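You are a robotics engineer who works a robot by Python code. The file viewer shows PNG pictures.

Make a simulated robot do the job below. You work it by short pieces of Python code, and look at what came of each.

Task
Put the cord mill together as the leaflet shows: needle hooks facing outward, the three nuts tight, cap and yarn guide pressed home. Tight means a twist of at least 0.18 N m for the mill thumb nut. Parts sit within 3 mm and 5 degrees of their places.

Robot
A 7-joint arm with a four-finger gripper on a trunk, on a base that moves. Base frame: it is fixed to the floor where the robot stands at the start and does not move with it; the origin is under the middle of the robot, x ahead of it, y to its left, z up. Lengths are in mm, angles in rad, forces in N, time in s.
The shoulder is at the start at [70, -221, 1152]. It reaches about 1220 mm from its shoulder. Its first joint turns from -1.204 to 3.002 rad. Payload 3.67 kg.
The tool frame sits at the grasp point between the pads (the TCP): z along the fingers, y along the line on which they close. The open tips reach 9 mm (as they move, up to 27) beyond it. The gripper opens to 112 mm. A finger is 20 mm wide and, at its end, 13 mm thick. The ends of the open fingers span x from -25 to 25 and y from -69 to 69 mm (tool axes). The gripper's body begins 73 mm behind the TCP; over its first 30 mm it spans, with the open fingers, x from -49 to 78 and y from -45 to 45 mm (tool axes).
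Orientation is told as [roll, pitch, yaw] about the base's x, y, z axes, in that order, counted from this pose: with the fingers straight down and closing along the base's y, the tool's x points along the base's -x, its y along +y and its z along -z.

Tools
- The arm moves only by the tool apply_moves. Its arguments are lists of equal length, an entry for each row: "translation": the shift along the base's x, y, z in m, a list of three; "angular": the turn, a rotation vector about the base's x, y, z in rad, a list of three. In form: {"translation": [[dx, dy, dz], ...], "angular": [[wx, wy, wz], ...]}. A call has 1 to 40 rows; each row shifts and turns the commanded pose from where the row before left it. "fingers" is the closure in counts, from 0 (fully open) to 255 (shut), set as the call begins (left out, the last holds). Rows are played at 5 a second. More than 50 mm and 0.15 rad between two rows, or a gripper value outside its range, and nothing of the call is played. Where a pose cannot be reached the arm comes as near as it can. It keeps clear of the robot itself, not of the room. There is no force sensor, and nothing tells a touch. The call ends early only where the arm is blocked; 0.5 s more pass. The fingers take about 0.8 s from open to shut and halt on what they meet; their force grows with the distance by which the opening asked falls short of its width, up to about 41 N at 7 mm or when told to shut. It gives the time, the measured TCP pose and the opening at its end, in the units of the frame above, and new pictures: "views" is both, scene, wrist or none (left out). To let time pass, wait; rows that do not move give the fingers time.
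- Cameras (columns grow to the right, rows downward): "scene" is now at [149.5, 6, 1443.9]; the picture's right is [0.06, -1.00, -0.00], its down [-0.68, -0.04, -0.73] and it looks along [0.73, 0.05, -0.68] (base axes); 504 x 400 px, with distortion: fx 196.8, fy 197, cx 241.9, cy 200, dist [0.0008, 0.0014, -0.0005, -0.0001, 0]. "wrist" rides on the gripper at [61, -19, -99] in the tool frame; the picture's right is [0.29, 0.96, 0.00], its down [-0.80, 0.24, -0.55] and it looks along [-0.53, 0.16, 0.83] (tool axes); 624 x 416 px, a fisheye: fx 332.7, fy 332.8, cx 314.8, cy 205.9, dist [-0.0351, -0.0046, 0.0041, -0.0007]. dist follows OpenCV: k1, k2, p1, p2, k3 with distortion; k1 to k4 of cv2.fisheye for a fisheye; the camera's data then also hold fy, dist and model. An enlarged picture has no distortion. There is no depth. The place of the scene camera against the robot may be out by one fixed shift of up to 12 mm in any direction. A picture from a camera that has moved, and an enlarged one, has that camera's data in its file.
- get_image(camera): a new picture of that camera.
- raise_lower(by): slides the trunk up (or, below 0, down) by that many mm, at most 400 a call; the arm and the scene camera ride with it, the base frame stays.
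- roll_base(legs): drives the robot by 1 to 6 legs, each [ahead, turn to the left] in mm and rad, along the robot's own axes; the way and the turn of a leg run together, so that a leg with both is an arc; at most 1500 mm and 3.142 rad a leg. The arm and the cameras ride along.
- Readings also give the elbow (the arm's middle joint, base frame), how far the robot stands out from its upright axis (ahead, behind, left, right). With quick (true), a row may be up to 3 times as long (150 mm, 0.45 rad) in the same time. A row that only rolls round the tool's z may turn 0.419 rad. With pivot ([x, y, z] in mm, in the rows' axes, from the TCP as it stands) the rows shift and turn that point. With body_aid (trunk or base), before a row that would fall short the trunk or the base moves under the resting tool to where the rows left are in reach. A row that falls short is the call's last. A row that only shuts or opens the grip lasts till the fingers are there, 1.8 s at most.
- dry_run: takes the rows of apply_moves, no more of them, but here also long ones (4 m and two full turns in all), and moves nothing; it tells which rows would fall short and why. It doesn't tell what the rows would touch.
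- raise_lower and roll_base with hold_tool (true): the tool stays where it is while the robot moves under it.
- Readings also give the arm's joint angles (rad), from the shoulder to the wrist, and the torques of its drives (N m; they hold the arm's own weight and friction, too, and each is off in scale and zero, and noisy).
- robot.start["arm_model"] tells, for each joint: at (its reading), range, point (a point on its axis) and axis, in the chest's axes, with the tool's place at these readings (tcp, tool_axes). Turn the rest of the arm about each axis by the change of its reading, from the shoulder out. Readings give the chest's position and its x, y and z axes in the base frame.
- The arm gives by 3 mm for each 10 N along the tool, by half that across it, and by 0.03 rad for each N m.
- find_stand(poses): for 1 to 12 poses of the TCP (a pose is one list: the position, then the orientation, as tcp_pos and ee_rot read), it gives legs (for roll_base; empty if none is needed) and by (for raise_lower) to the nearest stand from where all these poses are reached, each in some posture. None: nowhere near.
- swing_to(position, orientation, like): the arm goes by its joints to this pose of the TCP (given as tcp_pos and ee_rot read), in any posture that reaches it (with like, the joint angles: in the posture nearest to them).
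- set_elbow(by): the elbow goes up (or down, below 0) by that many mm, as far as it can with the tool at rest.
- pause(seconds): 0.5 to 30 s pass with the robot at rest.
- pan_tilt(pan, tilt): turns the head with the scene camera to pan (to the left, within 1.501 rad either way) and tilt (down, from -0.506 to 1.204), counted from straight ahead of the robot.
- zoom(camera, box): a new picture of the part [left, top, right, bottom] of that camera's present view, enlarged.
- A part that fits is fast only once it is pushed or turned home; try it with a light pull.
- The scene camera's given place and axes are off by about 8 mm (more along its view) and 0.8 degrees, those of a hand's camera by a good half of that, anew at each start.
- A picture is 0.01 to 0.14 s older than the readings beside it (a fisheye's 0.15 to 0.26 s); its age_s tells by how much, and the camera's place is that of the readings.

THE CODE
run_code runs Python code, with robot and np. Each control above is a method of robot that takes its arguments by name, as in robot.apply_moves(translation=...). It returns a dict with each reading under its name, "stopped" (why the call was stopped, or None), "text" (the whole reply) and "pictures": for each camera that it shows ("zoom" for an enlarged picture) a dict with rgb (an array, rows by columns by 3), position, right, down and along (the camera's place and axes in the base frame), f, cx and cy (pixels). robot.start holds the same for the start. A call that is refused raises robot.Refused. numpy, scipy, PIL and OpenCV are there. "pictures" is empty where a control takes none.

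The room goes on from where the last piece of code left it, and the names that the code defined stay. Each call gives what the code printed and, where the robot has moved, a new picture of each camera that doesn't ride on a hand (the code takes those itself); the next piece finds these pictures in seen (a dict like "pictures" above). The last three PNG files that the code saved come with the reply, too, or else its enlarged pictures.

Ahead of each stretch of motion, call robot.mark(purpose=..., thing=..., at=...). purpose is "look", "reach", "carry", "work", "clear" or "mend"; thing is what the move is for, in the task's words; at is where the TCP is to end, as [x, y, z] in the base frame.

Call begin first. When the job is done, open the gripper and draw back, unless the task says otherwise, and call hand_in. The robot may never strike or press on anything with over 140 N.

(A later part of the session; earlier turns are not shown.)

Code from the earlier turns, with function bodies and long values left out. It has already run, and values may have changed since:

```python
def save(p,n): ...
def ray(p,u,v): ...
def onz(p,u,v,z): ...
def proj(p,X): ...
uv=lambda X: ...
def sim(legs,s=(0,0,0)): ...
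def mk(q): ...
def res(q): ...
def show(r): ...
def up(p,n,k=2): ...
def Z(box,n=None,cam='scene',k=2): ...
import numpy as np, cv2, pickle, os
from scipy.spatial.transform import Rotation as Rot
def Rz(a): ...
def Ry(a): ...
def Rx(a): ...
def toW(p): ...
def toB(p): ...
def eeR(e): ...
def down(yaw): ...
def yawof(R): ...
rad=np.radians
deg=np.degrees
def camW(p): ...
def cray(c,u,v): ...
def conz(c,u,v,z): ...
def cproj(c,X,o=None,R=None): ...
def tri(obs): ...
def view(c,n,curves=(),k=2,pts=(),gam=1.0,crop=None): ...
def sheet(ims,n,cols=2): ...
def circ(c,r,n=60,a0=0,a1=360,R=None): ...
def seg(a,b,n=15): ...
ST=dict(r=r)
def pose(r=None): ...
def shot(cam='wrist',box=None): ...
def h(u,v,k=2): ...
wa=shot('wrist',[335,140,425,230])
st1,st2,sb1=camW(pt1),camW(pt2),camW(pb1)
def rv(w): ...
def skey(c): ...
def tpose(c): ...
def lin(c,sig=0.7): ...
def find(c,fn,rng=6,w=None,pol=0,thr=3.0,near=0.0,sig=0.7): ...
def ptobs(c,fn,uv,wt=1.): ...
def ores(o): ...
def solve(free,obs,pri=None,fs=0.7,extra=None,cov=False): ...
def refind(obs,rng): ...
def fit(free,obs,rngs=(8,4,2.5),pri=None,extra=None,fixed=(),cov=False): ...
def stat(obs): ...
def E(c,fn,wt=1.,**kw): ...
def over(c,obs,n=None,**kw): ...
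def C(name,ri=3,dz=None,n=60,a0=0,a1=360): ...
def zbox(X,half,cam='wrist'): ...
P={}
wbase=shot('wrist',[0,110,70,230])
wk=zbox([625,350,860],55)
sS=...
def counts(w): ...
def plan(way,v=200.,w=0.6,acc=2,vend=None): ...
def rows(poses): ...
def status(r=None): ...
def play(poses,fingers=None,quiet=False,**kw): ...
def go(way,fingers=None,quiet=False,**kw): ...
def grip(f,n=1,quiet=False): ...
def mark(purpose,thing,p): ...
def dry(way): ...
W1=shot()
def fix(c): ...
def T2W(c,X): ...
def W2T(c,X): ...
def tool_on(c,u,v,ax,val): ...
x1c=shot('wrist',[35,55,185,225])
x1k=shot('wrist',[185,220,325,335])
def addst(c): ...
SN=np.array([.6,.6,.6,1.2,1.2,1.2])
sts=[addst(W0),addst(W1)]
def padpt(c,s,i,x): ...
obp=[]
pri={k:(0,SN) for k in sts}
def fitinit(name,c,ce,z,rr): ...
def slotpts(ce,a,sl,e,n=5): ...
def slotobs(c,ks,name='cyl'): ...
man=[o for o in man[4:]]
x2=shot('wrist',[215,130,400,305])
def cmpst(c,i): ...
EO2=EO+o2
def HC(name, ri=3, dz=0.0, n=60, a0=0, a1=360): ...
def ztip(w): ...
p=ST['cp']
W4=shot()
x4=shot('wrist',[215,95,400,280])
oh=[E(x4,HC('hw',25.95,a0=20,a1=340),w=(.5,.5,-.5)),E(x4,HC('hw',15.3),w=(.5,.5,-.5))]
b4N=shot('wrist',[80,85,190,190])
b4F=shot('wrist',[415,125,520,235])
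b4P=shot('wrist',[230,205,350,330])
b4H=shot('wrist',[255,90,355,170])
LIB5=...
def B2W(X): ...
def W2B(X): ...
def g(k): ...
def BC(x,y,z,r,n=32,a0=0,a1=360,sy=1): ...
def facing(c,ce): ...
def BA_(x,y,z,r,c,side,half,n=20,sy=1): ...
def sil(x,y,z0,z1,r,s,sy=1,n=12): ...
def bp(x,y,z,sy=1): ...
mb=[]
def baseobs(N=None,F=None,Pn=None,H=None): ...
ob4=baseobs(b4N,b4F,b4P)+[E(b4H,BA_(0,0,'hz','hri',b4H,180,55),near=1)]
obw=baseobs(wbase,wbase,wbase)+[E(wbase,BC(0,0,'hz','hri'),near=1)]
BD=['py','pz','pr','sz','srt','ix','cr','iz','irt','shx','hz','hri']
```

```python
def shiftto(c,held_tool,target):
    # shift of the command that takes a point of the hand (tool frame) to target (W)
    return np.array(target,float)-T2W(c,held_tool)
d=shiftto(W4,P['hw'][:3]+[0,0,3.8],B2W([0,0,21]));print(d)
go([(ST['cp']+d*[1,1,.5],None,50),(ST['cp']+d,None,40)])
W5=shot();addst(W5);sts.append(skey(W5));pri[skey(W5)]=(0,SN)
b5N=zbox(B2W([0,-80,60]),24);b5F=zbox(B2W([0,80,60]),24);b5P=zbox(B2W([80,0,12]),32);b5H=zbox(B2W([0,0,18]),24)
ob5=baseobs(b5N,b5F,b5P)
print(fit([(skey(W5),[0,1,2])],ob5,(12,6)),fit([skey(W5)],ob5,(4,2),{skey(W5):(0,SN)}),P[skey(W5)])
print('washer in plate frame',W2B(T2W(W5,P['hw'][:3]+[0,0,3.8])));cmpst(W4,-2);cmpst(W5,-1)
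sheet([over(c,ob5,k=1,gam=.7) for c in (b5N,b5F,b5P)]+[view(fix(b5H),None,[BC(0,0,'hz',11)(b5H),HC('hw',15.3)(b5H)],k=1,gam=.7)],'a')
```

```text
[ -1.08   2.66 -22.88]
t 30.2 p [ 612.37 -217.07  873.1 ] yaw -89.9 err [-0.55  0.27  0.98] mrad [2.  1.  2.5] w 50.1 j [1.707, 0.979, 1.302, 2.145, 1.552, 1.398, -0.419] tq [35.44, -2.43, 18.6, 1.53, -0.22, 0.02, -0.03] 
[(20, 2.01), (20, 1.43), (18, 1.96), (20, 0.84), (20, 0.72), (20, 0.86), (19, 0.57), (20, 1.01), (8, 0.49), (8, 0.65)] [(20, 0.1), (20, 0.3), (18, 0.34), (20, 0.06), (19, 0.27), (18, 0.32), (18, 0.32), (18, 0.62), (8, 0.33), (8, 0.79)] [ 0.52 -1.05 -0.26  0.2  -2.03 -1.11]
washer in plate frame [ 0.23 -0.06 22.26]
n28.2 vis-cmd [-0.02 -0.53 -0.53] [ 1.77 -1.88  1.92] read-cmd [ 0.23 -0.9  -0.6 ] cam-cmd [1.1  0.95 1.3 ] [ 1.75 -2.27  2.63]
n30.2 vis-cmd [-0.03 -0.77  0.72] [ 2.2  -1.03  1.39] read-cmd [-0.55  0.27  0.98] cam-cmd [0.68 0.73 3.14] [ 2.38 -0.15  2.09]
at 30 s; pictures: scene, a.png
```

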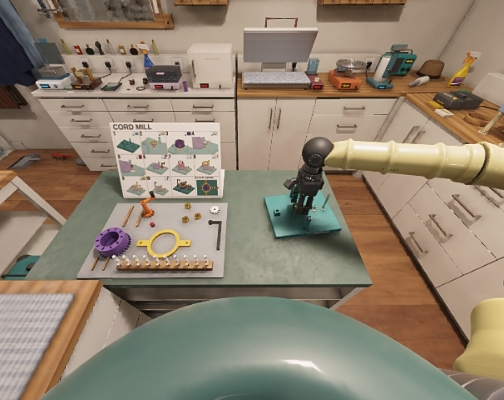

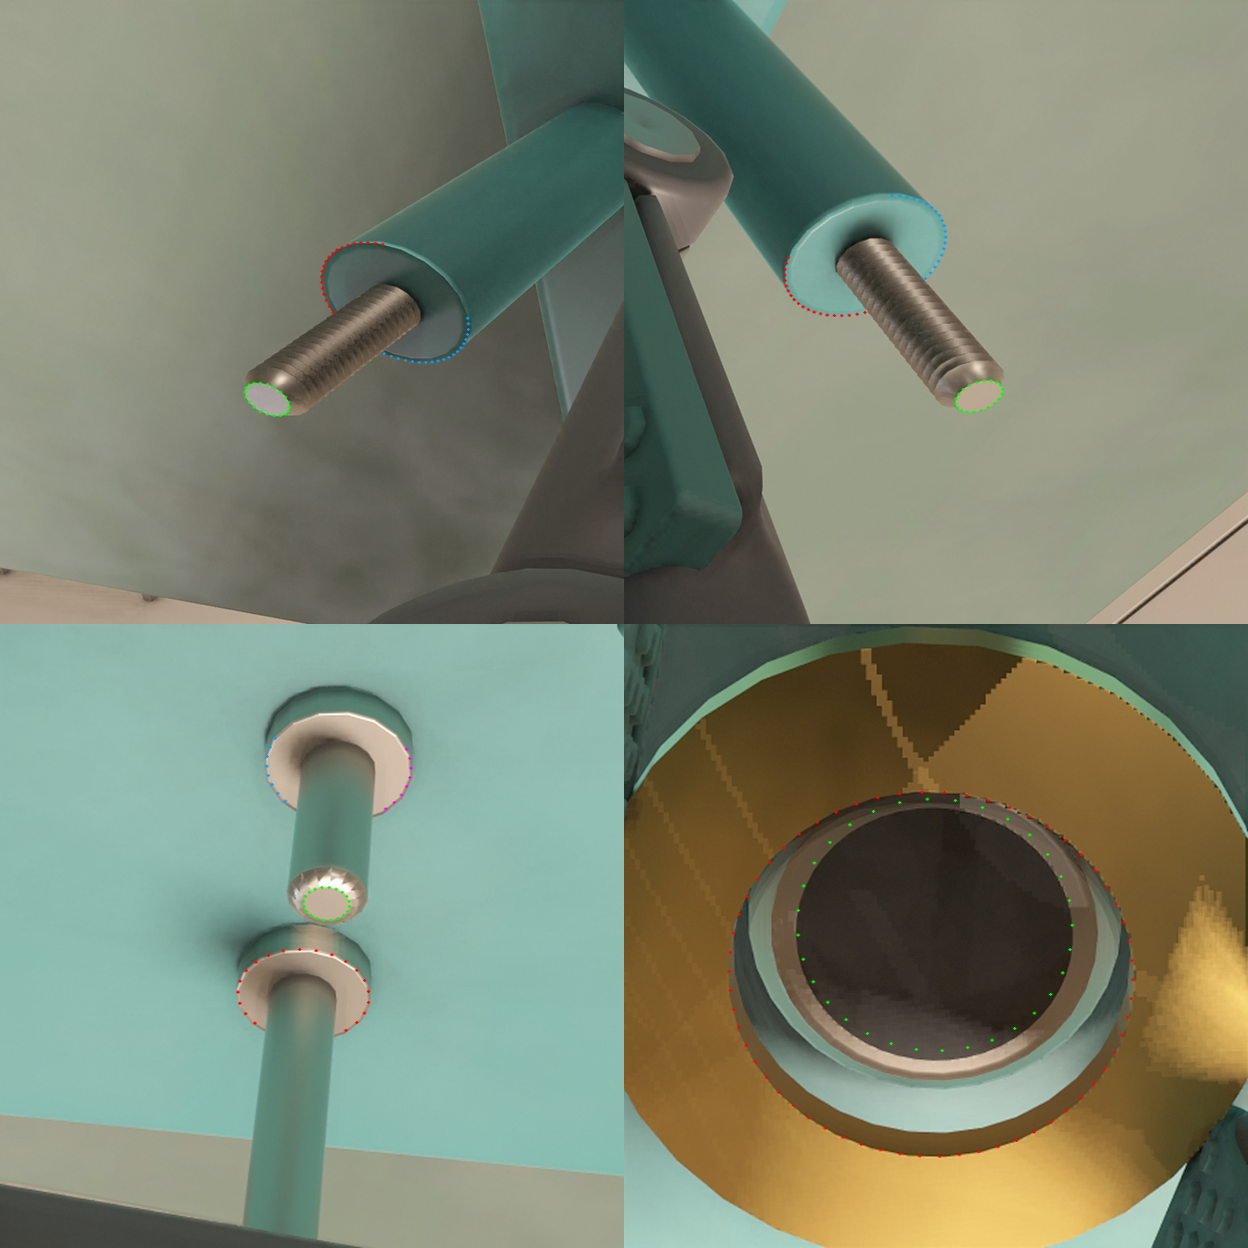

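```python
P['hz'][0]=18.5;P['hri'][0]=11.
oH=[E(b5H,BC(0,0,'hz','hri'),near=1)]
print(fit(['hz','hri'],oH,(6,3)),P['hz'],P['hri'])
d=shiftto(W5,P['hw'][:3]+[0,0,3.8],B2W([0,0,0.3]));print(d)
go([(ST['cp']+d*[1,1,.15],None,20),(ST['cp']+d,None,30)])
def station():
    W=shot();addst(W);k=skey(W)
    if k not in sts: sts.append(k)
    pri[k]=(0,SN); return fix(W)
W6=station()
b6N=zbox(B2W([0,-80,60]),24);b6F=zbox(B2W([0,80,60]),24);b6P=zbox(B2W([80,0,12]),32);b6H=zbox(B2W([0,0,6]),32)
ob6=baseobs(b6N,b6F,b6P)+[E(b6H,BC(0,0,'hz','hri'),near=1)]
print(fit([(skey(W6),[0,1,2])],ob6,(12,6)),fit([skey(W6)],ob6,(4,2),{skey(W6):(0,SN)}),P[skey(W6)])
oh=[E(b6H,HC('hw',25.95,a0=20,a1=340),w=(.5,.5,-.5))]
print(fit([('hw',[0,1,2])],oh,(5,3,2)),P['hw'])
print('washer in plate frame',W2B(T2W(W6,P['hw'][:3]+[0,0,3.8])));cmpst(W6,-1)
sheet([over(c,ob6+oh,k=1,gam=.7) for c in (b6N,b6F,b6P,b6H)],'a')
```

```text
[(32, 0.12)] [18.53] [10.97]
[  0.03   0.23 -21.96]
t 31.7 p [ 612.56 -218.68  851.7 ] yaw -89.9 err [-0.39 -1.56  1.53] mrad [ 2.  -1.   2.5] w 50.1 j [1.686, 0.972, 1.281, 2.14, 1.52, 1.37, -0.414] tq [33.27, -4.26, 18.1, 2.89, -0.22, -0.7, 0.13] 
[(19, 1.21), (20, 0.88), (20, 2.7), (20, 0.15), (20, 0.32), (20, 0.32), (19, 1.46), (20, 0.69), (8, 0.35), (8, 0.37), (32, 0.24)] [(19, 0.1), (20, 0.28), (17, 0.25), (20, 0.06), (20, 0.17), (17, 0.25), (19, 0.66), (19, 0.38), (8, 0.14), (8, 0.59), (32, 0.23)] [ 0.29  1.09  1.29 -1.14 -0.9  -0.77]
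[(23, 0.52)] [ 0.16 -0.02 23.15  2.01 -8.94]
washer in plate frame [-0.27  0.01  2.96]
n31.7 vis-cmd [-0.1  -0.47  2.82] [ 0.86 -1.89  1.73] read-cmd [-0.39 -1.56  1.53] cam-cmd [3.2  0.37 2.73] [ 1.22 -1.62  0.33]
at 32 s; pictures: scene, a.png
```

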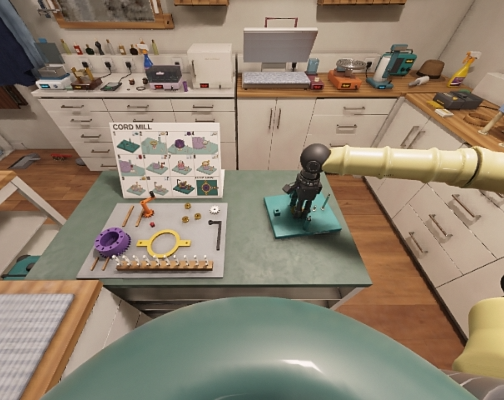

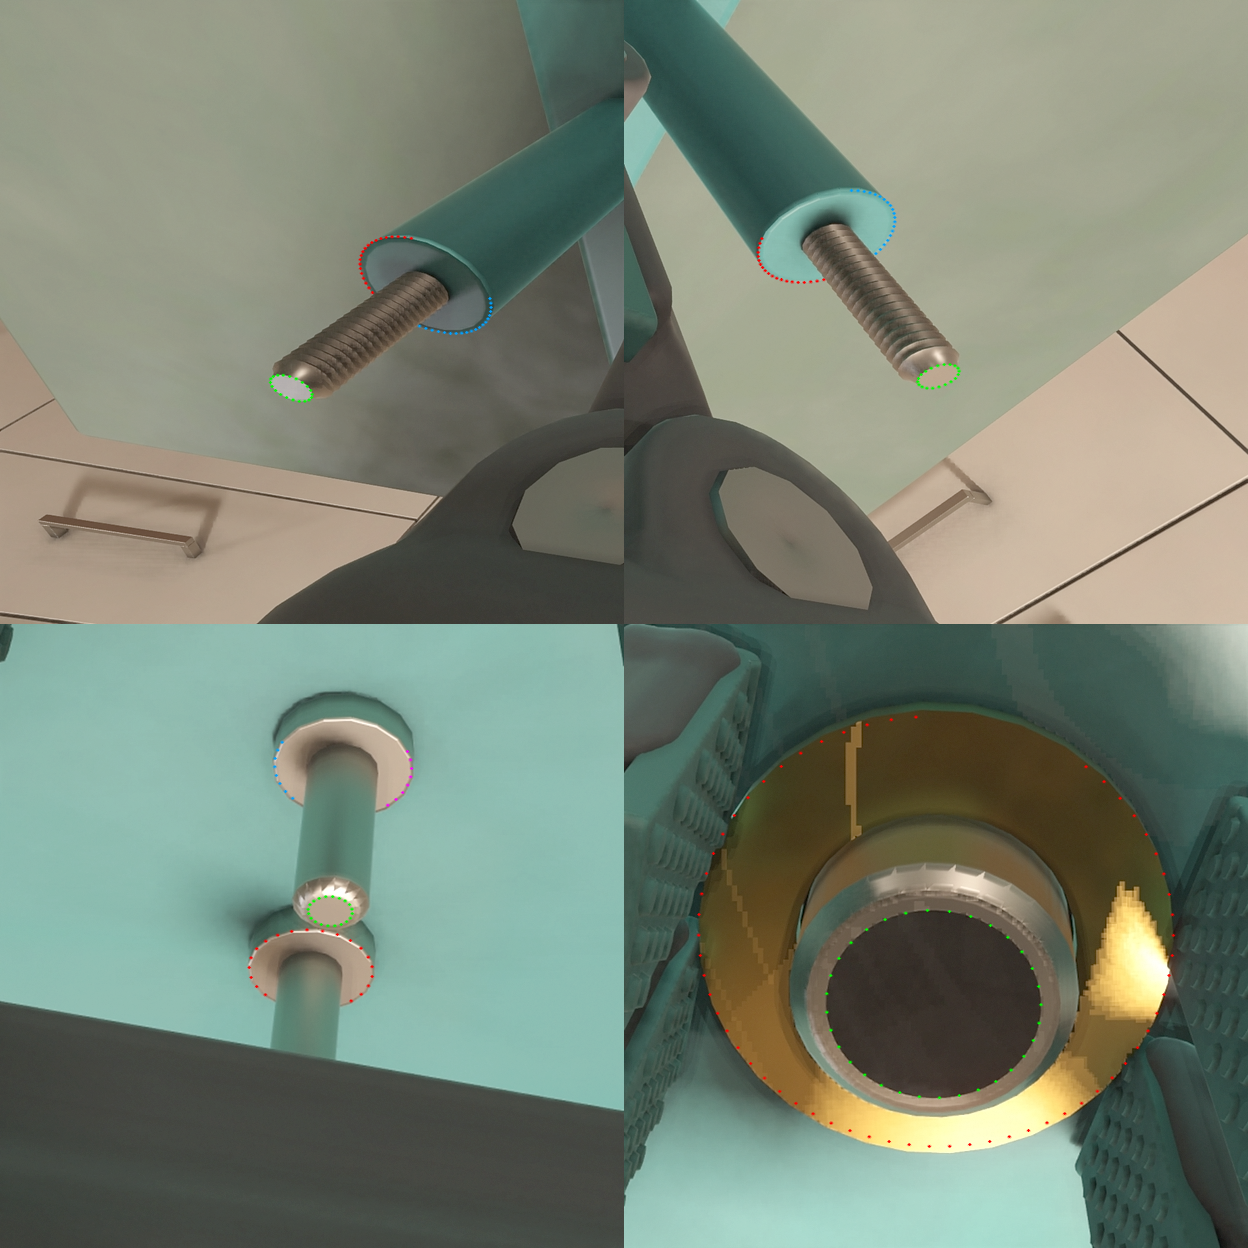

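```python
P['z0']=np.array([0.]);P['cr2']=np.array([8.]);P['pinr']=np.array([4.])
obz=[E(c,BA_(x,0,'z0','cr2',c,0,60)) for c,x in ((b4P,'shx'),(b5P,'ix'),(b6P,'ix'))]+[E(b4F,BA_(0,'py','z0','pr',b4F,0,70)),E(b4N,BA_(0,'py','z0','pr',b4N,0,50,sy=-1))]
print(fit(['z0'],obz,(6,3)),P['z0'])
obs_=[E(c,sil('ix',0,9,19,'pinr',s)) for c in (b4P,b5P,b6P) for s in (1,-1)]+[E(c,sil('shx',0,z0,z1,'pinr',s)) for c,z0,z1 in ((b4P,12,55),(b5P,12,40)) for s in (1,-1)]+[E(c,sil(0,'py',z0,50,'pr',s,sy)) for c,sy,z0 in ((b4N,-1,25),(b4F,1,8),(b5F,1,30),(b6F,1,30),(b6N,-1,30)) for s in (1,-1)]
print(fit(['pinr'],obs_,(4,2)),P['pinr'])
ob4[-1:]=[E(b4H,BA_(0,0,'hz','hri',b4H,180,55),near=1)]
EB=ob4+ob5+ob6+oH+obz+obs_+obw
refind(EB,2.5)
BD=['py','pz','pr','sz','srt','ix','cr','iz','irt','shx','hz','hri','z0','pinr','cr2']
FREE=['wt','wr','pad','zt','kn','pcap','ps1','ps2',('washer',range(5)),'cyl','slot',('crk',[0,1,2,4]),'B']+sts+BD
import time;t0=time.time()
solve(FREE,EB+EO2+obp+man,pri,fs=.5);print(time.time()-t0)
print(P['wt'],P['wr'],P['pad'],P['B'],{k:round(g(k),2) for k in BD},P['cyl'],P['washer'])
for k in sts:print(k,P[k])
P['hw'][:3]=[.16,-.05,23.7]
print('washer in plate frame',W2B(T2W(W6,P['hw'][:3]+[0,0,3.8])))
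for c,i in((W1,0),(x2,1),(W4,-3),(W5,-2),(W6,-1)):cmpst(c,i)
sheet([over(c,obz+obs_,k=1,gam=.7) for c in (b4N,b4F,b5P,b6P)],'a')
```

```text
[(20, 0.77), (20, 1.67), (20, 1.51), (13, 0.82), (4, 1.15)] [0.09]
[(12, 0.17), (12, 0.11), (12, 0.2), (12, 0.11), (12, 0.06), (12, 0.1), (12, 0.09), (12, 0.08), (10, 0.21), (10, 0.16), (12, 0.51), (11, 0.28), (10, 0.3), (12, 0.35), (7, 0.18), (12, 0.41), (12, 0.32), (12, 0.17), (12, 1.51), (12, 0.16)] [3.95]
18.286560773849487
[ 1.68  3.18 -1.5 ] [-3.81 -3.25  3.68] [25.37  4.84  0.64] [ 613.51 -216.61  823.74  -82.46] {'py': 79.94, 'pz': 55.59, 'pr': 7.92, 'sz': 75.62, 'srt': 1.97, 'ix': 65.95, 'cr': 7.77, 'iz': 24.29, 'irt': 2.27, 'shx': 102.11, 'hz': 18.51, 'hri': 10.97, 'z0': 0.22, 'pinr': 3.94, 'cr2': 8.1} [483.91 441.32 853.11  44.94  28.93] [609.81 483.79 811.77  25.94  15.29  -3.77]
n16.6 [ 0.92  0.44  0.17 -0.36 -0.42  1.25]
n20.1 [-0.33  0.16  1.09  0.44  0.83 -0.14]
n21.7 [ 0.64  0.35 -0.79 -0.03 -0.12  0.23]
n28.2 [ 0.39  1.02  0.1   0.43 -0.53  0.24]
n30.2 [ 1.18 -0.39 -0.2   0.68 -1.45 -0.4 ]
n31.7 [ 0.95  1.75  1.38 -0.84 -0.26 -0.19]
washer in plate frame [ 0.11 -0.04  1.83]
n20.1 vis-cmd [-0.97  0.57  0.89] [ 2.45 -0.17  2.35] read-cmd [-0.64  0.42 -0.2 ] cam-cmd [0.58 1.24 1.3 ] [ 2.6  -0.77  1.84]
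n21.7 vis-cmd [-0.33 -0.16  0.13] [ 1.97 -1.11  2.72] read-cmd [-0.97 -0.51  0.92] cam-cmd [0.55 0.65 1.62] [ 2.52 -1.99  2.09]
n28.2 vis-cmd [ 0.61  0.12 -0.5 ] [ 2.43 -1.52  2.74] read-cmd [ 0.23 -0.9  -0.6 ] cam-cmd [1.1  0.95 1.3 ] [ 1.75 -2.27  2.63]
n30.2 vis-cmd [ 0.63 -0.12  0.78] [ 2.68 -0.45  2.1 ] read-cmd [-0.55  0.27  0.98] cam-cmd [0.68 0.73 3.14] [ 2.38 -0.15  2.09]
n31.7 vis-cmd [0.56 0.19 2.91] [ 1.16 -1.25  2.31] read-cmd [-0.39 -1.56  1.53] cam-cmd [3.2  0.37 2.73] [ 1.22 -1.62  0.33]
at 32 s; pictures: a.png
```

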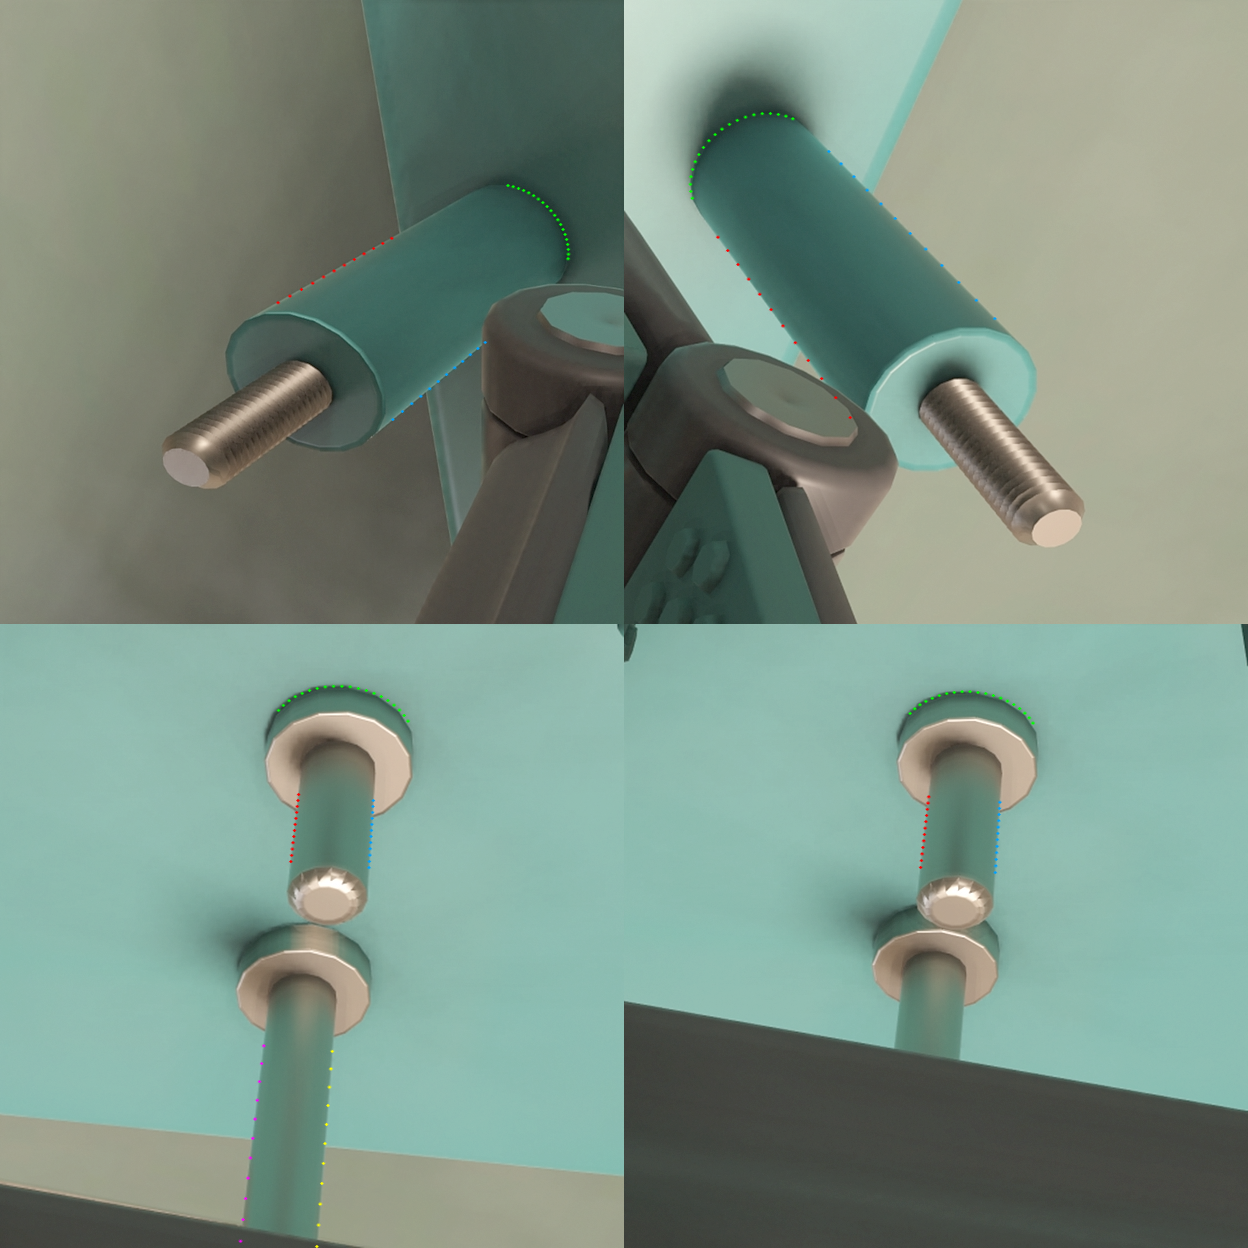

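```python
c1=zbox(B2W([0,0,5]),45,'scene');c2=zbox(T2W(W6,[20,-18,27]),14);c3=zbox(T2W(W6,[-15,22,27]),14)
sheet([view(c1,None,k=1.24,gam=.55),view(c2,None,k=1,gam=.5),view(c3,None,k=1,gam=.5),view(fix(b4F),None,[BC(0,'py',z,'pr')(b4F) for z in (0,2)],k=3,crop=(40,80,248,288),gam=.6)],'a')
oh=[E(x4,HC('hw',25.94,a0=20,a1=340),w=(.5,.5,-.5)),E(x4,HC('hw',15.29),w=(.5,.5,-.5))]
print(fit(['hw'],oh,(5,3,2)),P['hw'])
oh=[E(b6H,HC('hw',25.94,a0=40,a1=320))]
print(fit([('hw',[0,1,2])],oh,(4,2)),P['hw']);over(b6H,oh,'b',gam=.6)
```

```text
[(49, 0.29), (49, 0.28)] [ 0.52 -0.07 23.22  1.4  -9.11]
[(28, 0.73)] [ 0.6  -0.04 22.61  1.4  -9.11]
at 32 s; pictures: a.png, b.png
```

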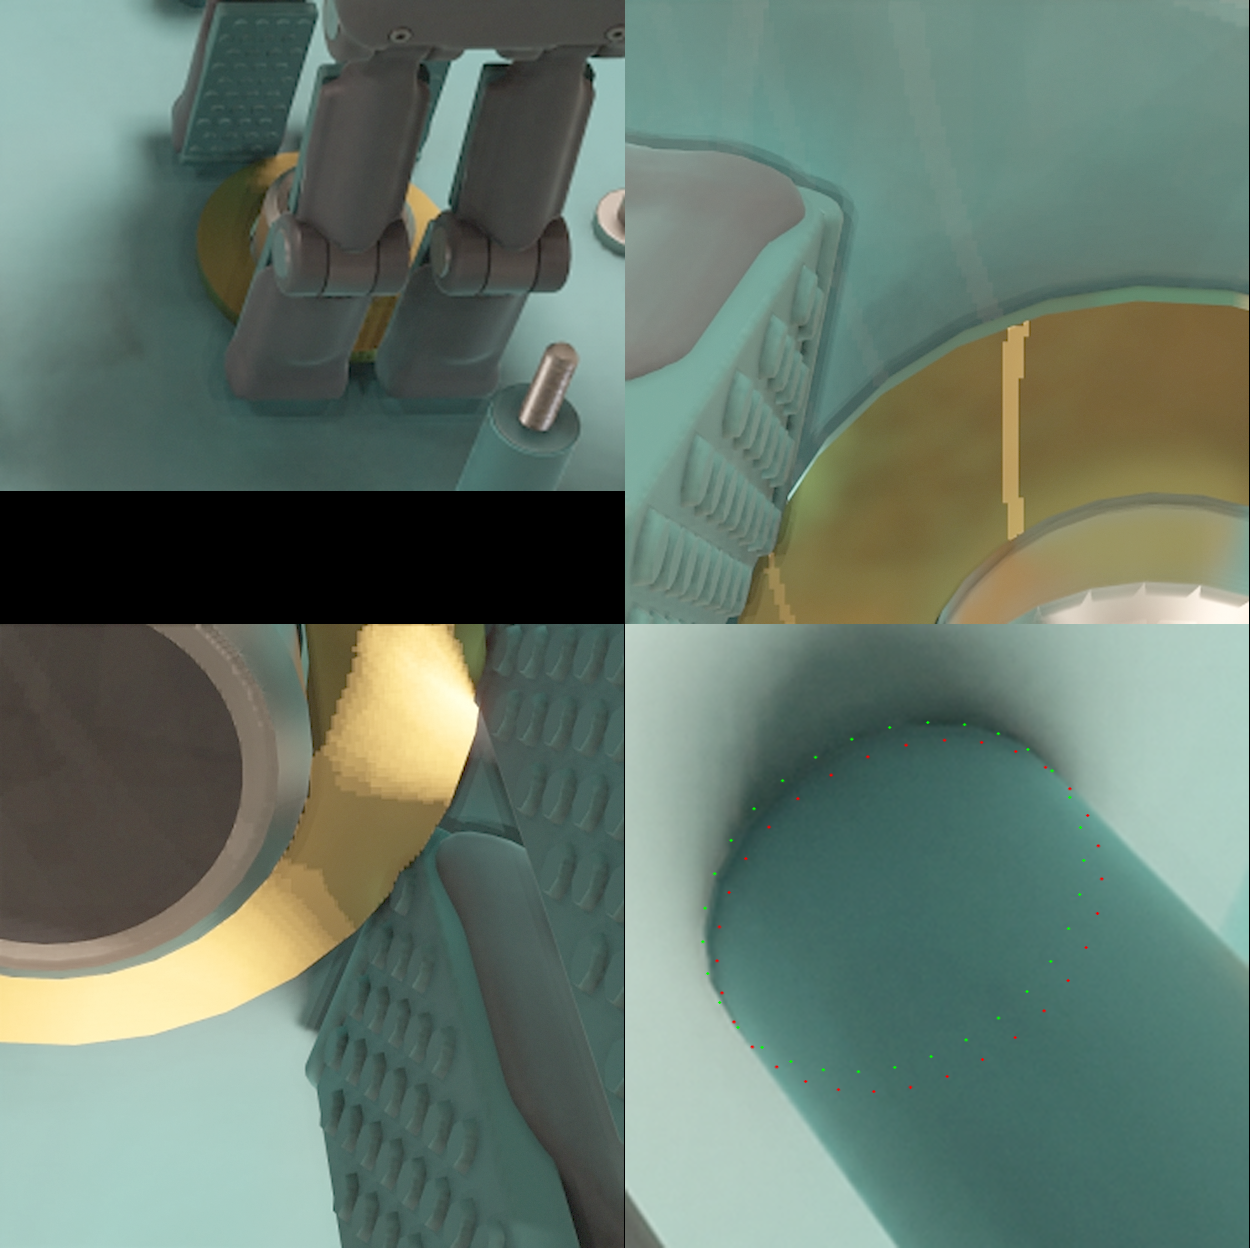

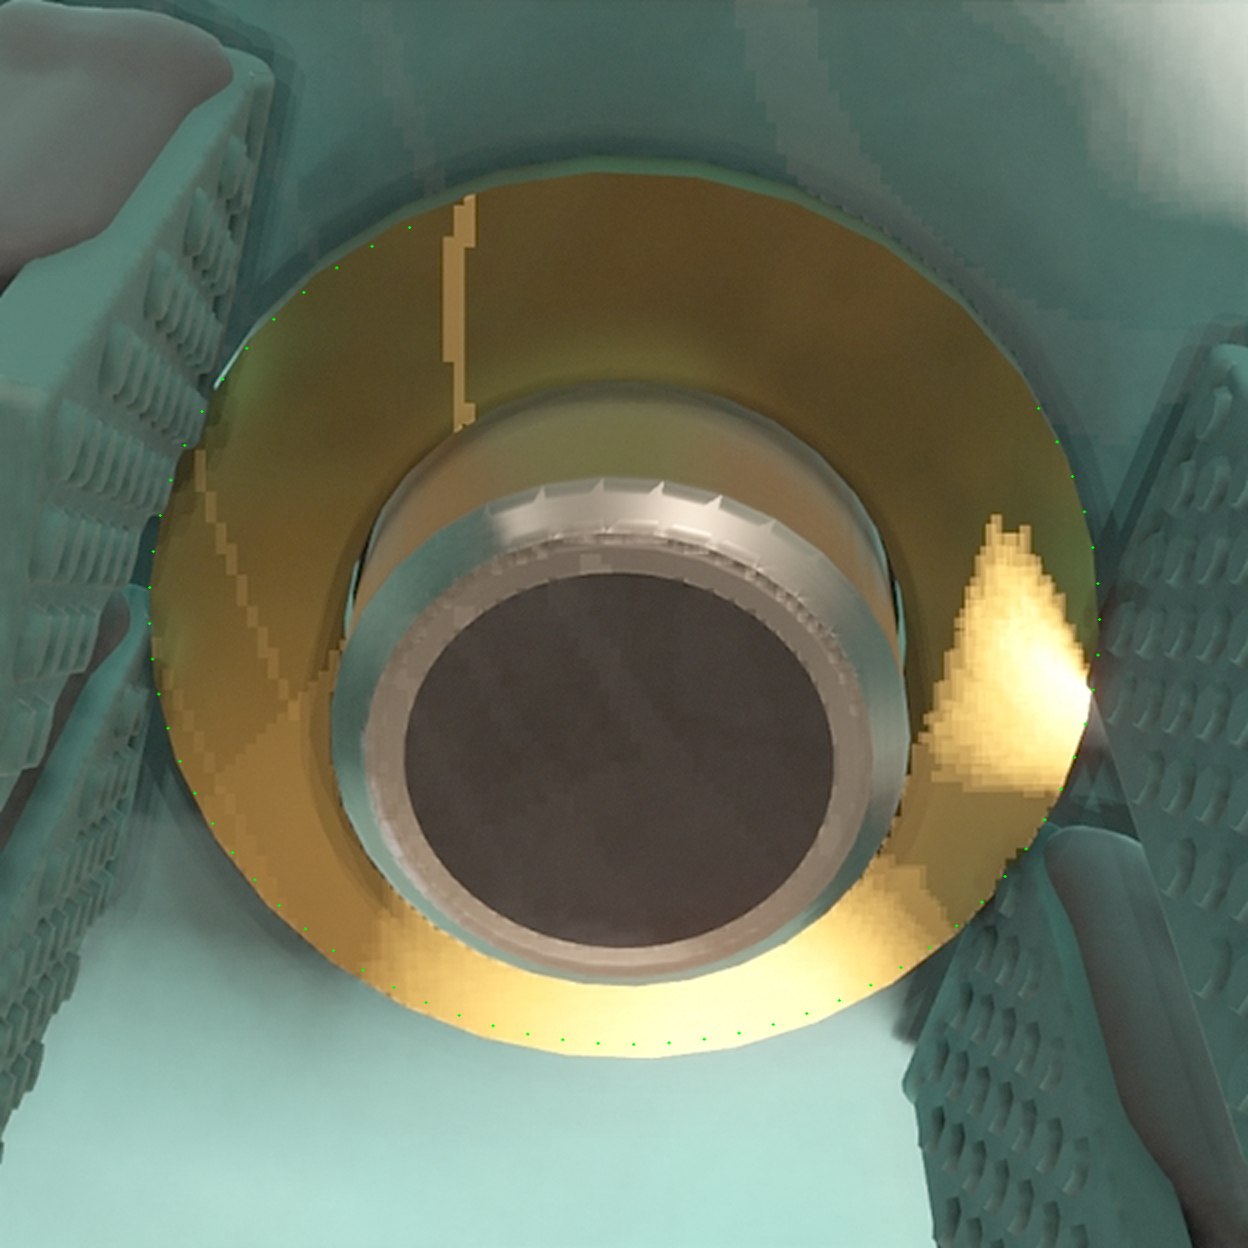

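```python
oh=[E(b6H,HC('hw',25.94,a0=0,a1=360))]
print(fit(['hw'],oh,(8,4,2)),P['hw'])
p=ST['cp'];mark('clear','washer',p+[0,0,45])
go([(p+[0,0,2],None,10)],fingers=counts(64),quiet=True)
go([(p+[0,0,45],None,110)])
W7=station()
b7N=zbox(B2W([0,-80,60]),24);b7F=zbox(B2W([0,80,60]),24);b7P=zbox(B2W([80,0,12]),32);b7H=zbox(B2W([0,0,6]),32)
ob7=baseobs(b7N,b7F,b7P)+[E(b7H,BC(0,0,'hz','hri'),near=1)]
print(fit([(skey(W7),[0,1,2])],ob7,(12,6)),fit([skey(W7)],ob7,(4,2),{skey(W7):(0,SN)}),P[skey(W7)]);cmpst(W7,-1)
P['wb']=np.array([0,0,4.5,0,0])
def BT(name,r,dz=0.,n=60,a0=0,a1=360): return lambda c:B2W(circ([0,0,dz],g(r),n,a0,a1)@rv(np.r_[P[name][3:5],0]*1e-3).T+P[name][:3])
o=[E(b7H,BT('wb',25.94),w=(.5,.5,-.5))]
print(fit([('wb',[0,1,2])],o,(8,4)),fit(['wb'],o,(3,2)),P['wb'])
over(b7H,o+ob7,'a',gam=.7)
```

```text
[(56, 0.24)] [  0.55  -0.03  23.    -9.23 -77.19]
t 33.4 p [ 612.58 -216.71  894.9 ] yaw -89.9 err [-0.37  0.4  -0.27] mrad [ 3.  -1.   2.5] w 64.1 j [1.731, 0.979, 1.302, 2.147, 1.571, 1.407, -0.421] tq [34.51, -3.26, 18.98, 0.54, -0.39, 0.17, -0.17] 
[(15, 1.23), (5, 3.13), (2, 1.79), (15, 3.54), (11, 2.73), (10, 2.62), (12, 2.68), (13, 2.55), (4, 4.01), (3, 4.6), (19, 3.02)] [(13, 0.71), (2, 1.03), (1, 0.2), (6, 0.27), (5, 0.72), (4, 1.01), (7, 0.47), (10, 0.65), (4, 1.08), (2, 1.73), (17, 1.06)] [-0.42  0.29 -0.05 -0.53 -0.54 -0.22]
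n33.4 vis-cmd [-0.79  0.69 -0.32] [ 2.47 -1.54  2.27] read-cmd [-0.37  0.4  -0.27] cam-cmd [0.84 0.91 1.67] [ 2.38 -1.07  2.04]
[(57, 0.22)] [(57, 0.18)] [-0.01 -1.26  6.65 -2.02  0.23]
at 33 s; pictures: scene, a.png
```

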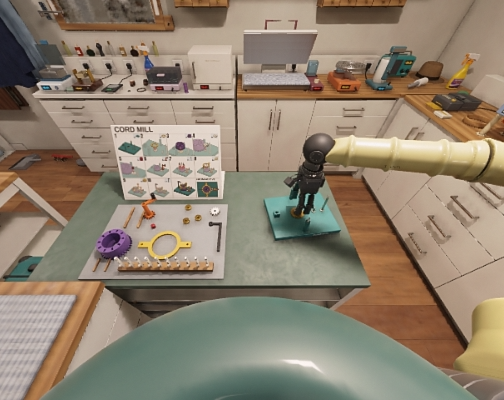

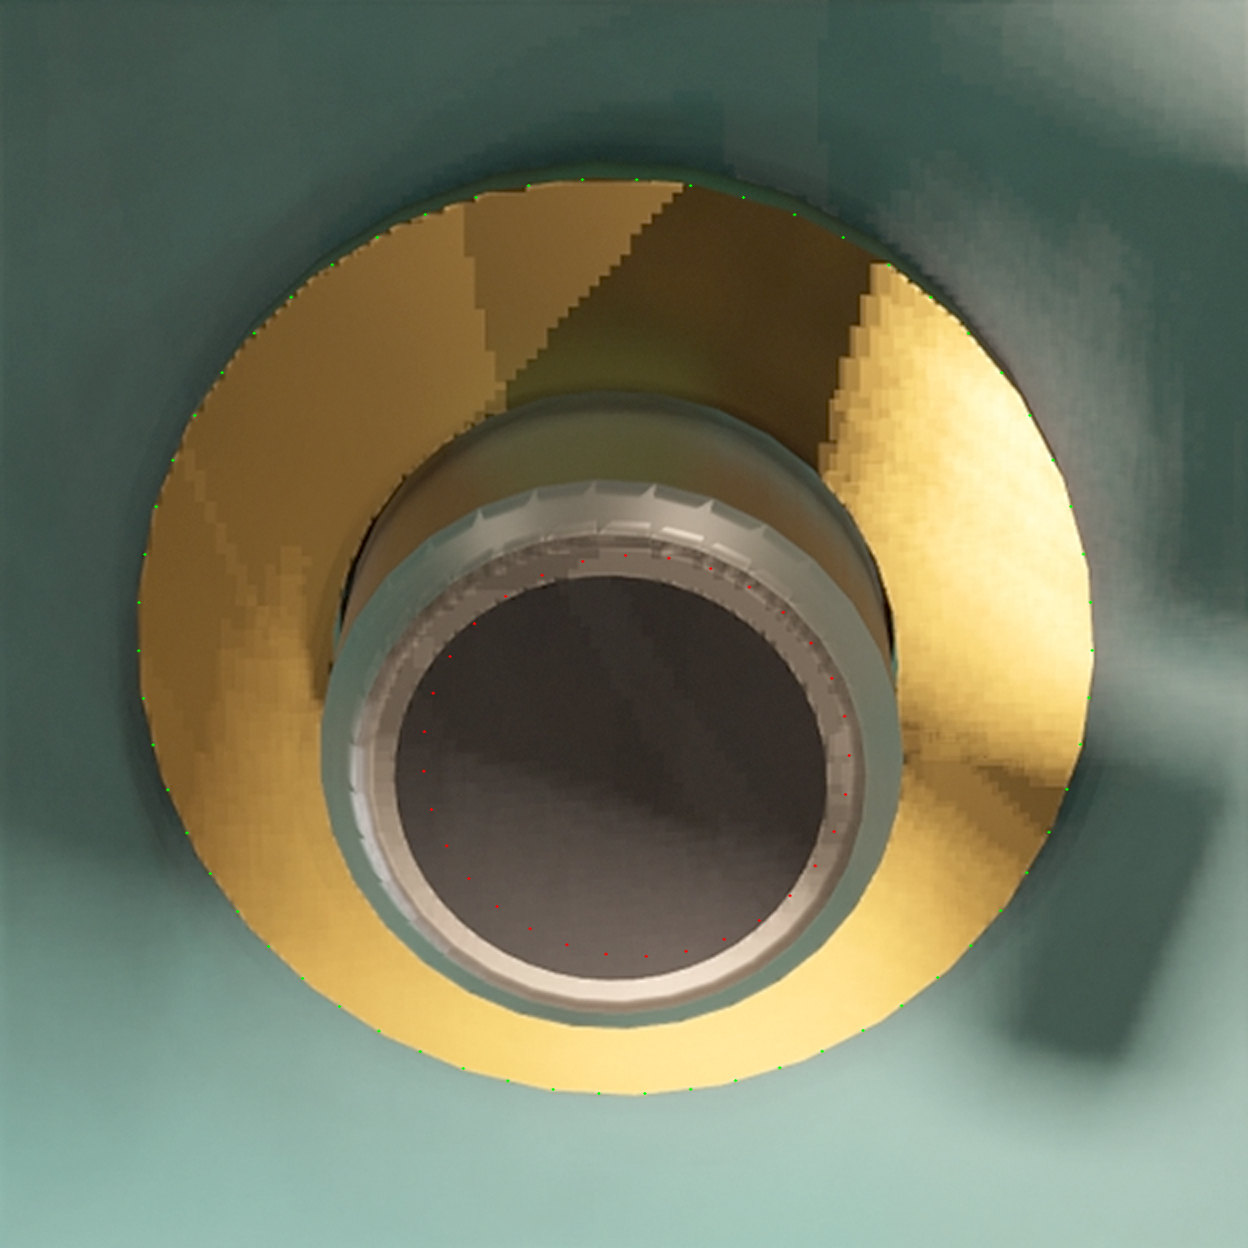

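```python
LIB6=r'''
def gmag(c,sig):
    k='_m%.1f'%sig
    if k not in c:
        im=np.sqrt(c['rgb'].astype(np.float32)); im=cv2.GaussianBlur(im,(0,0),1.0)
        gx=cv2.Sobel(im,cv2.CV_32F,1,0);gy=cv2.Sobel(im,cv2.CV_32F,0,1)
        T=np.stack([(gx*gx).sum(2),(gx*gy).sum(2),(gy*gy).sum(2)],-1); m=np.sqrt(T[...,0]+T[...,2])+1e-6
        T=T/(m**2)[...,None]*np.minimum(m,4)[...,None]; c[k]=cv2.GaussianBlur(T,(0,0),sig)
    return c[k]
def coarse(name,ix,obs,rng,step,sig=2.0):
    """grid search on P[name][ix] for the best edge response; linearised image motion"""
    import itertools
    P[name]=np.array(P[name],float); x0=P[name][ix].copy(); rng=np.broadcast_to(rng,len(ix)); step=np.broadcast_to(step,len(ix))
    G=np.array(list(itertools.product(*[np.arange(-r,r+1e-6,s) for r,s in zip(rng,step)]))); sc=np.zeros(len(G))
    for o in obs:
        c=o['c']; fix(c); s=cproj(c,o['fn'](c)); t=np.gradient(s,axis=0); t/=np.linalg.norm(t,axis=1)[:,None]+1e-9; n=np.stack([t[:,1],-t[:,0]],1); J=[]
        for i in ix:
            P[name][i]+=.1; fix(c); J.append((cproj(c,o['fn'](c))-s)/.1); P[name][i]-=.1
        fix(c); q=s[None]+np.einsum('gi,ink->gnk',G,np.array(J)); T=gmag(c,sig); H,Wd=T.shape[:2]
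        ok=(q[...,0]>0)&(q[...,0]<Wd-1)&(q[...,1]>0)&(q[...,1]<H-1); qi=np.clip(np.round(q).astype(int),0,[Wd-1,H-1]); v=T[qi[...,1],qi[...,0]]
        sc+=((v[...,0]*n[:,0]**2+2*v[...,1]*n[:,0]*n[:,1]+v[...,2]*n[:,1]**2)*ok).sum(1)
    P[name][ix]=x0+G[np.argmax(sc)]
    for o in obs: fix(o['c'])
    return G[np.argmax(sc)]
def station():
    W=shot(); k=skey(W); W['cp'],W['cR']=ST['cp'].copy(),ST['cR'].copy()
    if k not in P:
        P[k]=np.r_[.7*(ST['cp']+ST.get('off',0)-W['p']),.5*Rot.from_matrix(ST['cR']@W['Rt'].T).as_rotvec()*1e3]; pri[k]=(P[k].copy(),np.array([.6,.6,.8,.8,.8,.8])); sts.append(k)
    return fix(W)
def locate(W,obs,rng=2.5,show=True):
    k=skey(W); coarse(k,[0,1,2],obs,rng,.25); s=fit([k],obs,(4,2.5,2),{k:pri[k]}); p,R=tpose(W)
    m=[x[1] for x in s if x[1] is not None]
    if show: print('loc',k,'vis-cmd',p-W['cp'],Rot.from_matrix(R@W['cR'].T).as_rotvec()*1e3,'pts',sum(x[0] for x in s),'res %.2f max %.2f'%(np.median(m),max(m)))
'''
open('lib6.py','w').write(LIB6);exec(LIB6)
W7['cp'],W7['cR']=ST['cp'].copy(),ST['cR'].copy()
locate(W7,ob7,3)
P['wb']=np.array([0,0,4.5,0,0]);o=[E(b7H,BT('wb',25.94),w=(.5,.5,-.5))]
print(fit([('wb',[0,1,2])],o,(8,4)),fit(['wb'],o,(3,2)),P['wb'])
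sheet([over(c,ob7+o,k=1,gam=.7) for c in (b7N,b7F,b7P,b7H)],'a')
```

```text
loc n33.4 vis-cmd [ 0.4   1.05 -3.12] [ 3.25 -1.87  2.54] pts 177 res 0.30 max 0.85
[(57, 0.24)] [(57, 0.19)] [-0.26 -0.01  3.84 -1.52  1.02]
at 33 s; pictures: a.png
```

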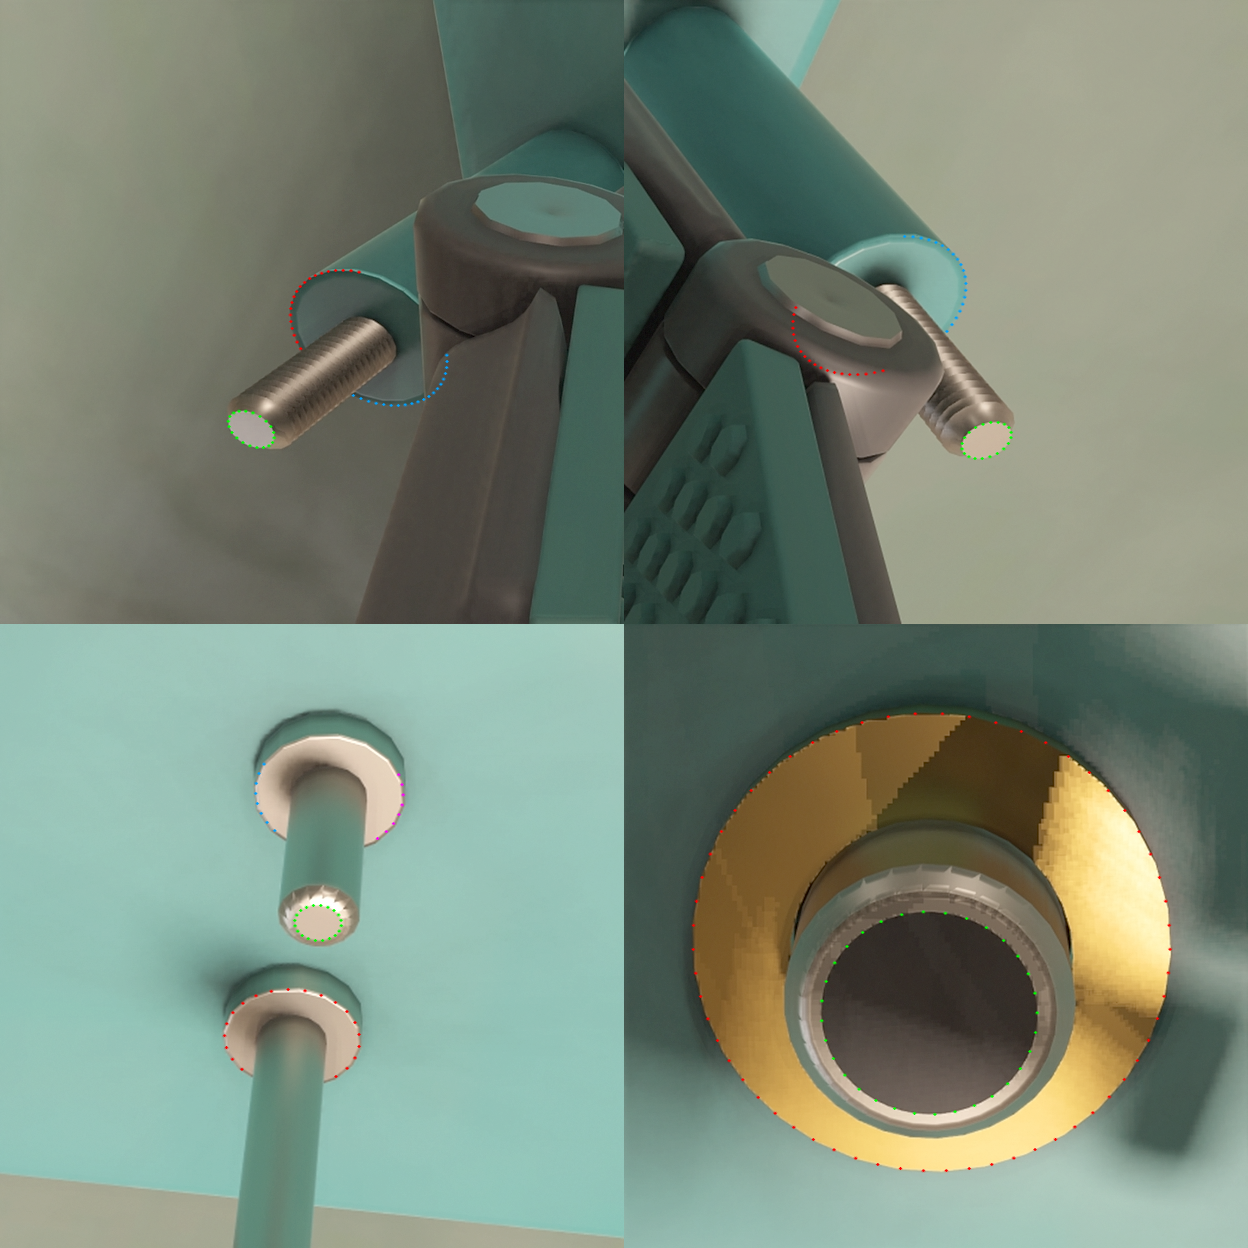

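```python
def basepics(N=True,F=True,Pn=True,H=True):
    cs=[zbox(B2W([0,-80,60]),24) if N else None,zbox(B2W([0,80,60]),24) if F else None,zbox(B2W([80,0,12]),32) if Pn else None]
    o=baseobs(*cs)
    if H:
        c=zbox(B2W([0,0,12]),26);cs.append(c);o.append(E(c,BC(0,0,'hz','hri'),near=1))
    return [c for c in cs if c is not None],o
print(W7['age_s'],b7N['age_s'],b7H['age_s'])
cs,o=basepics();print([c['age_s'] for c in cs]);locate(W7,o,3)
ST['r']=robot.pause(seconds=0.5);status()
W8=station();cs,o=basepics();locate(W8,o,4);print([c['age_s'] for c in cs])
```

```text
0.211 0.211 0.211
[0.211, 0.211, 0.211, 0.211]
loc n33.4 vis-cmd [ 0.36  1.07 -3.12] [ 3.29 -2.28  2.52] pts 179 res 0.28 max 0.86
t 33.9 p [ 612.7  -216.64  894.6 ] yaw -89.9 err [-0.25  0.47 -0.57] mrad [3.  1.  2.5] w 64.1 j [1.73, 0.979, 1.302, 2.147, 1.573, 1.407, -0.421] tq [35.31, -2.56, 17.07, 0.65, -0.21, 0.02, 0.09] 
loc n33.9 vis-cmd [0.67 0.63 0.73] [2.83 0.11 1.77] pts 174 res 0.41 max 0.86
[0.19, 0.19, 0.19, 0.19]
at 34 s; pictures: scene, 163_zoom.png, 165_zoom.png, 167_zoom.png
```

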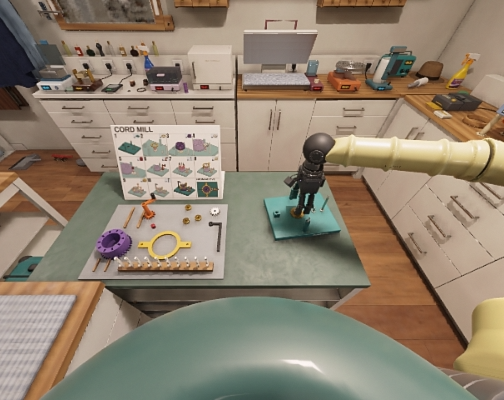

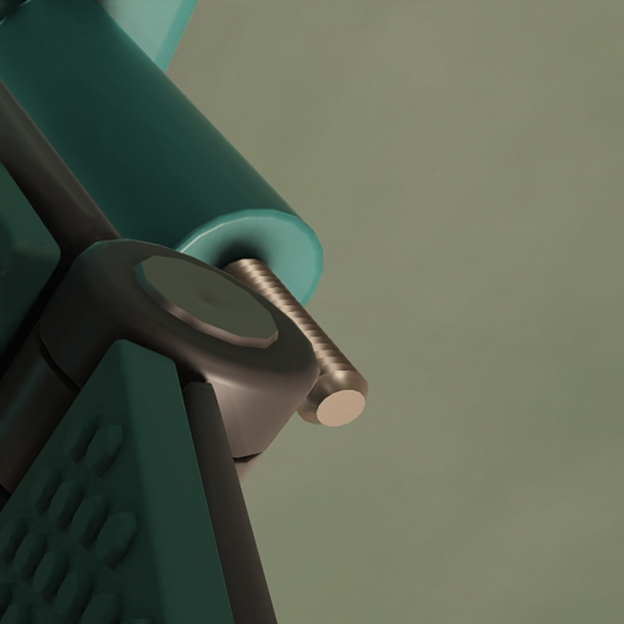

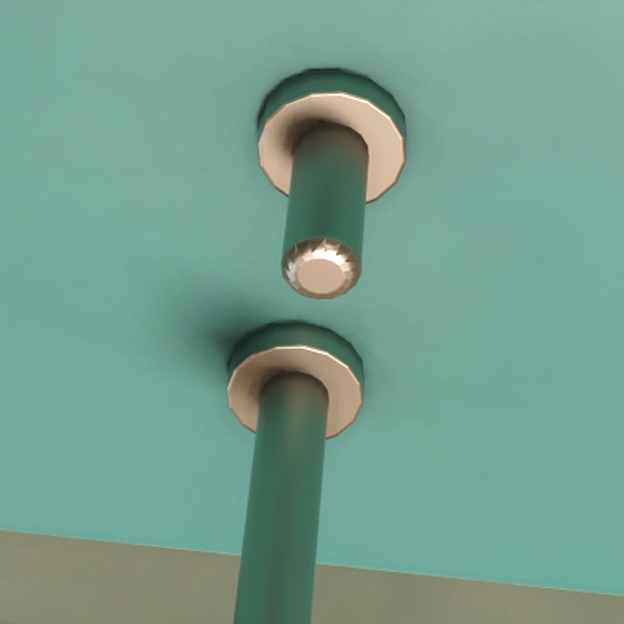

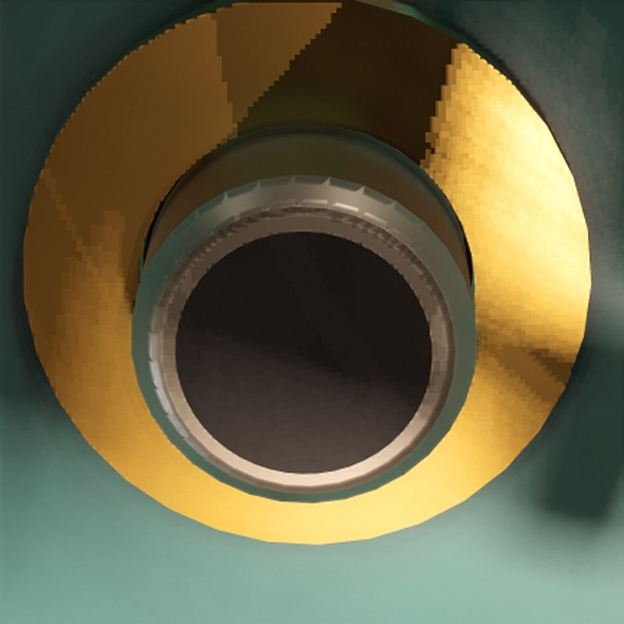

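```python
# bookkeeping: my record of the commanded turn started from a noisy reading
ST['cR']=rv(np.array([2.4,-0.7,2.2])*1e-3)@ST['cR']
def settle(): ST['r']=robot.pause(seconds=0.5)
def topview(c,ce,z,half,res=6,yaw=0):
    """picture rectified to the plane z; x to the right, y up"""
    fix(c); n=int(2*half*res); u=(np.arange(n)+.5)/res-half; X,Y=np.meshgrid(u,-u)
    Q=np.stack([X.ravel(),Y.ravel(),0*X.ravel()],1)@Rz(rad(yaw)).T+[ce[0],ce[1],z]
    s=cproj(c,Q).astype(np.float32); return cv2.remap(c['rgb'],s[:,0].reshape(n,n),s[:,1].reshape(n,n),cv2.INTER_CUBIC)
def gam(im,g_): return (255*(im/255.)**g_).astype(np.uint8)
def rays(im,angs,res,r0,r1,col=(0,255,0)):
    im=np.ascontiguousarray(im);n=im.shape[0]/2
    for a in angs: cv2.line(im,(int(n+res*r0*np.cos(rad(a))),int(n-res*r0*np.sin(rad(a)))),(int(n+res*r1*np.cos(rad(a))),int(n-res*r1*np.sin(rad(a)))),col,1,cv2.LINE_AA)
    return im
ZT=P['washer'][2]-3.85;print('tray',ZT,P['cyl'],P['slot'],P['crk'])
sl=P['slot'][0]+36*np.arange(10)
ims=[rays(gam(topview(c,P['cyl'],ZT+10,56,5.5),.6),sl,5.5,40,56) for c in (wa,x1c)]
ims+=[gam(topview(x1k,P['crk'],ZT+10,28,11),.7),gam(topview(wk,P['crk'],P['crk'][2],56,5.5),.7)]
sheet(ims,'a')
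```

```text
tray 807.9246667025951 [483.91 441.32 853.11  44.94  28.93] [-151.34   32.62   41.35    2.87] [620.51 366.92 880.05   7.5    4.32]
at 34 s; pictures: a.png
```

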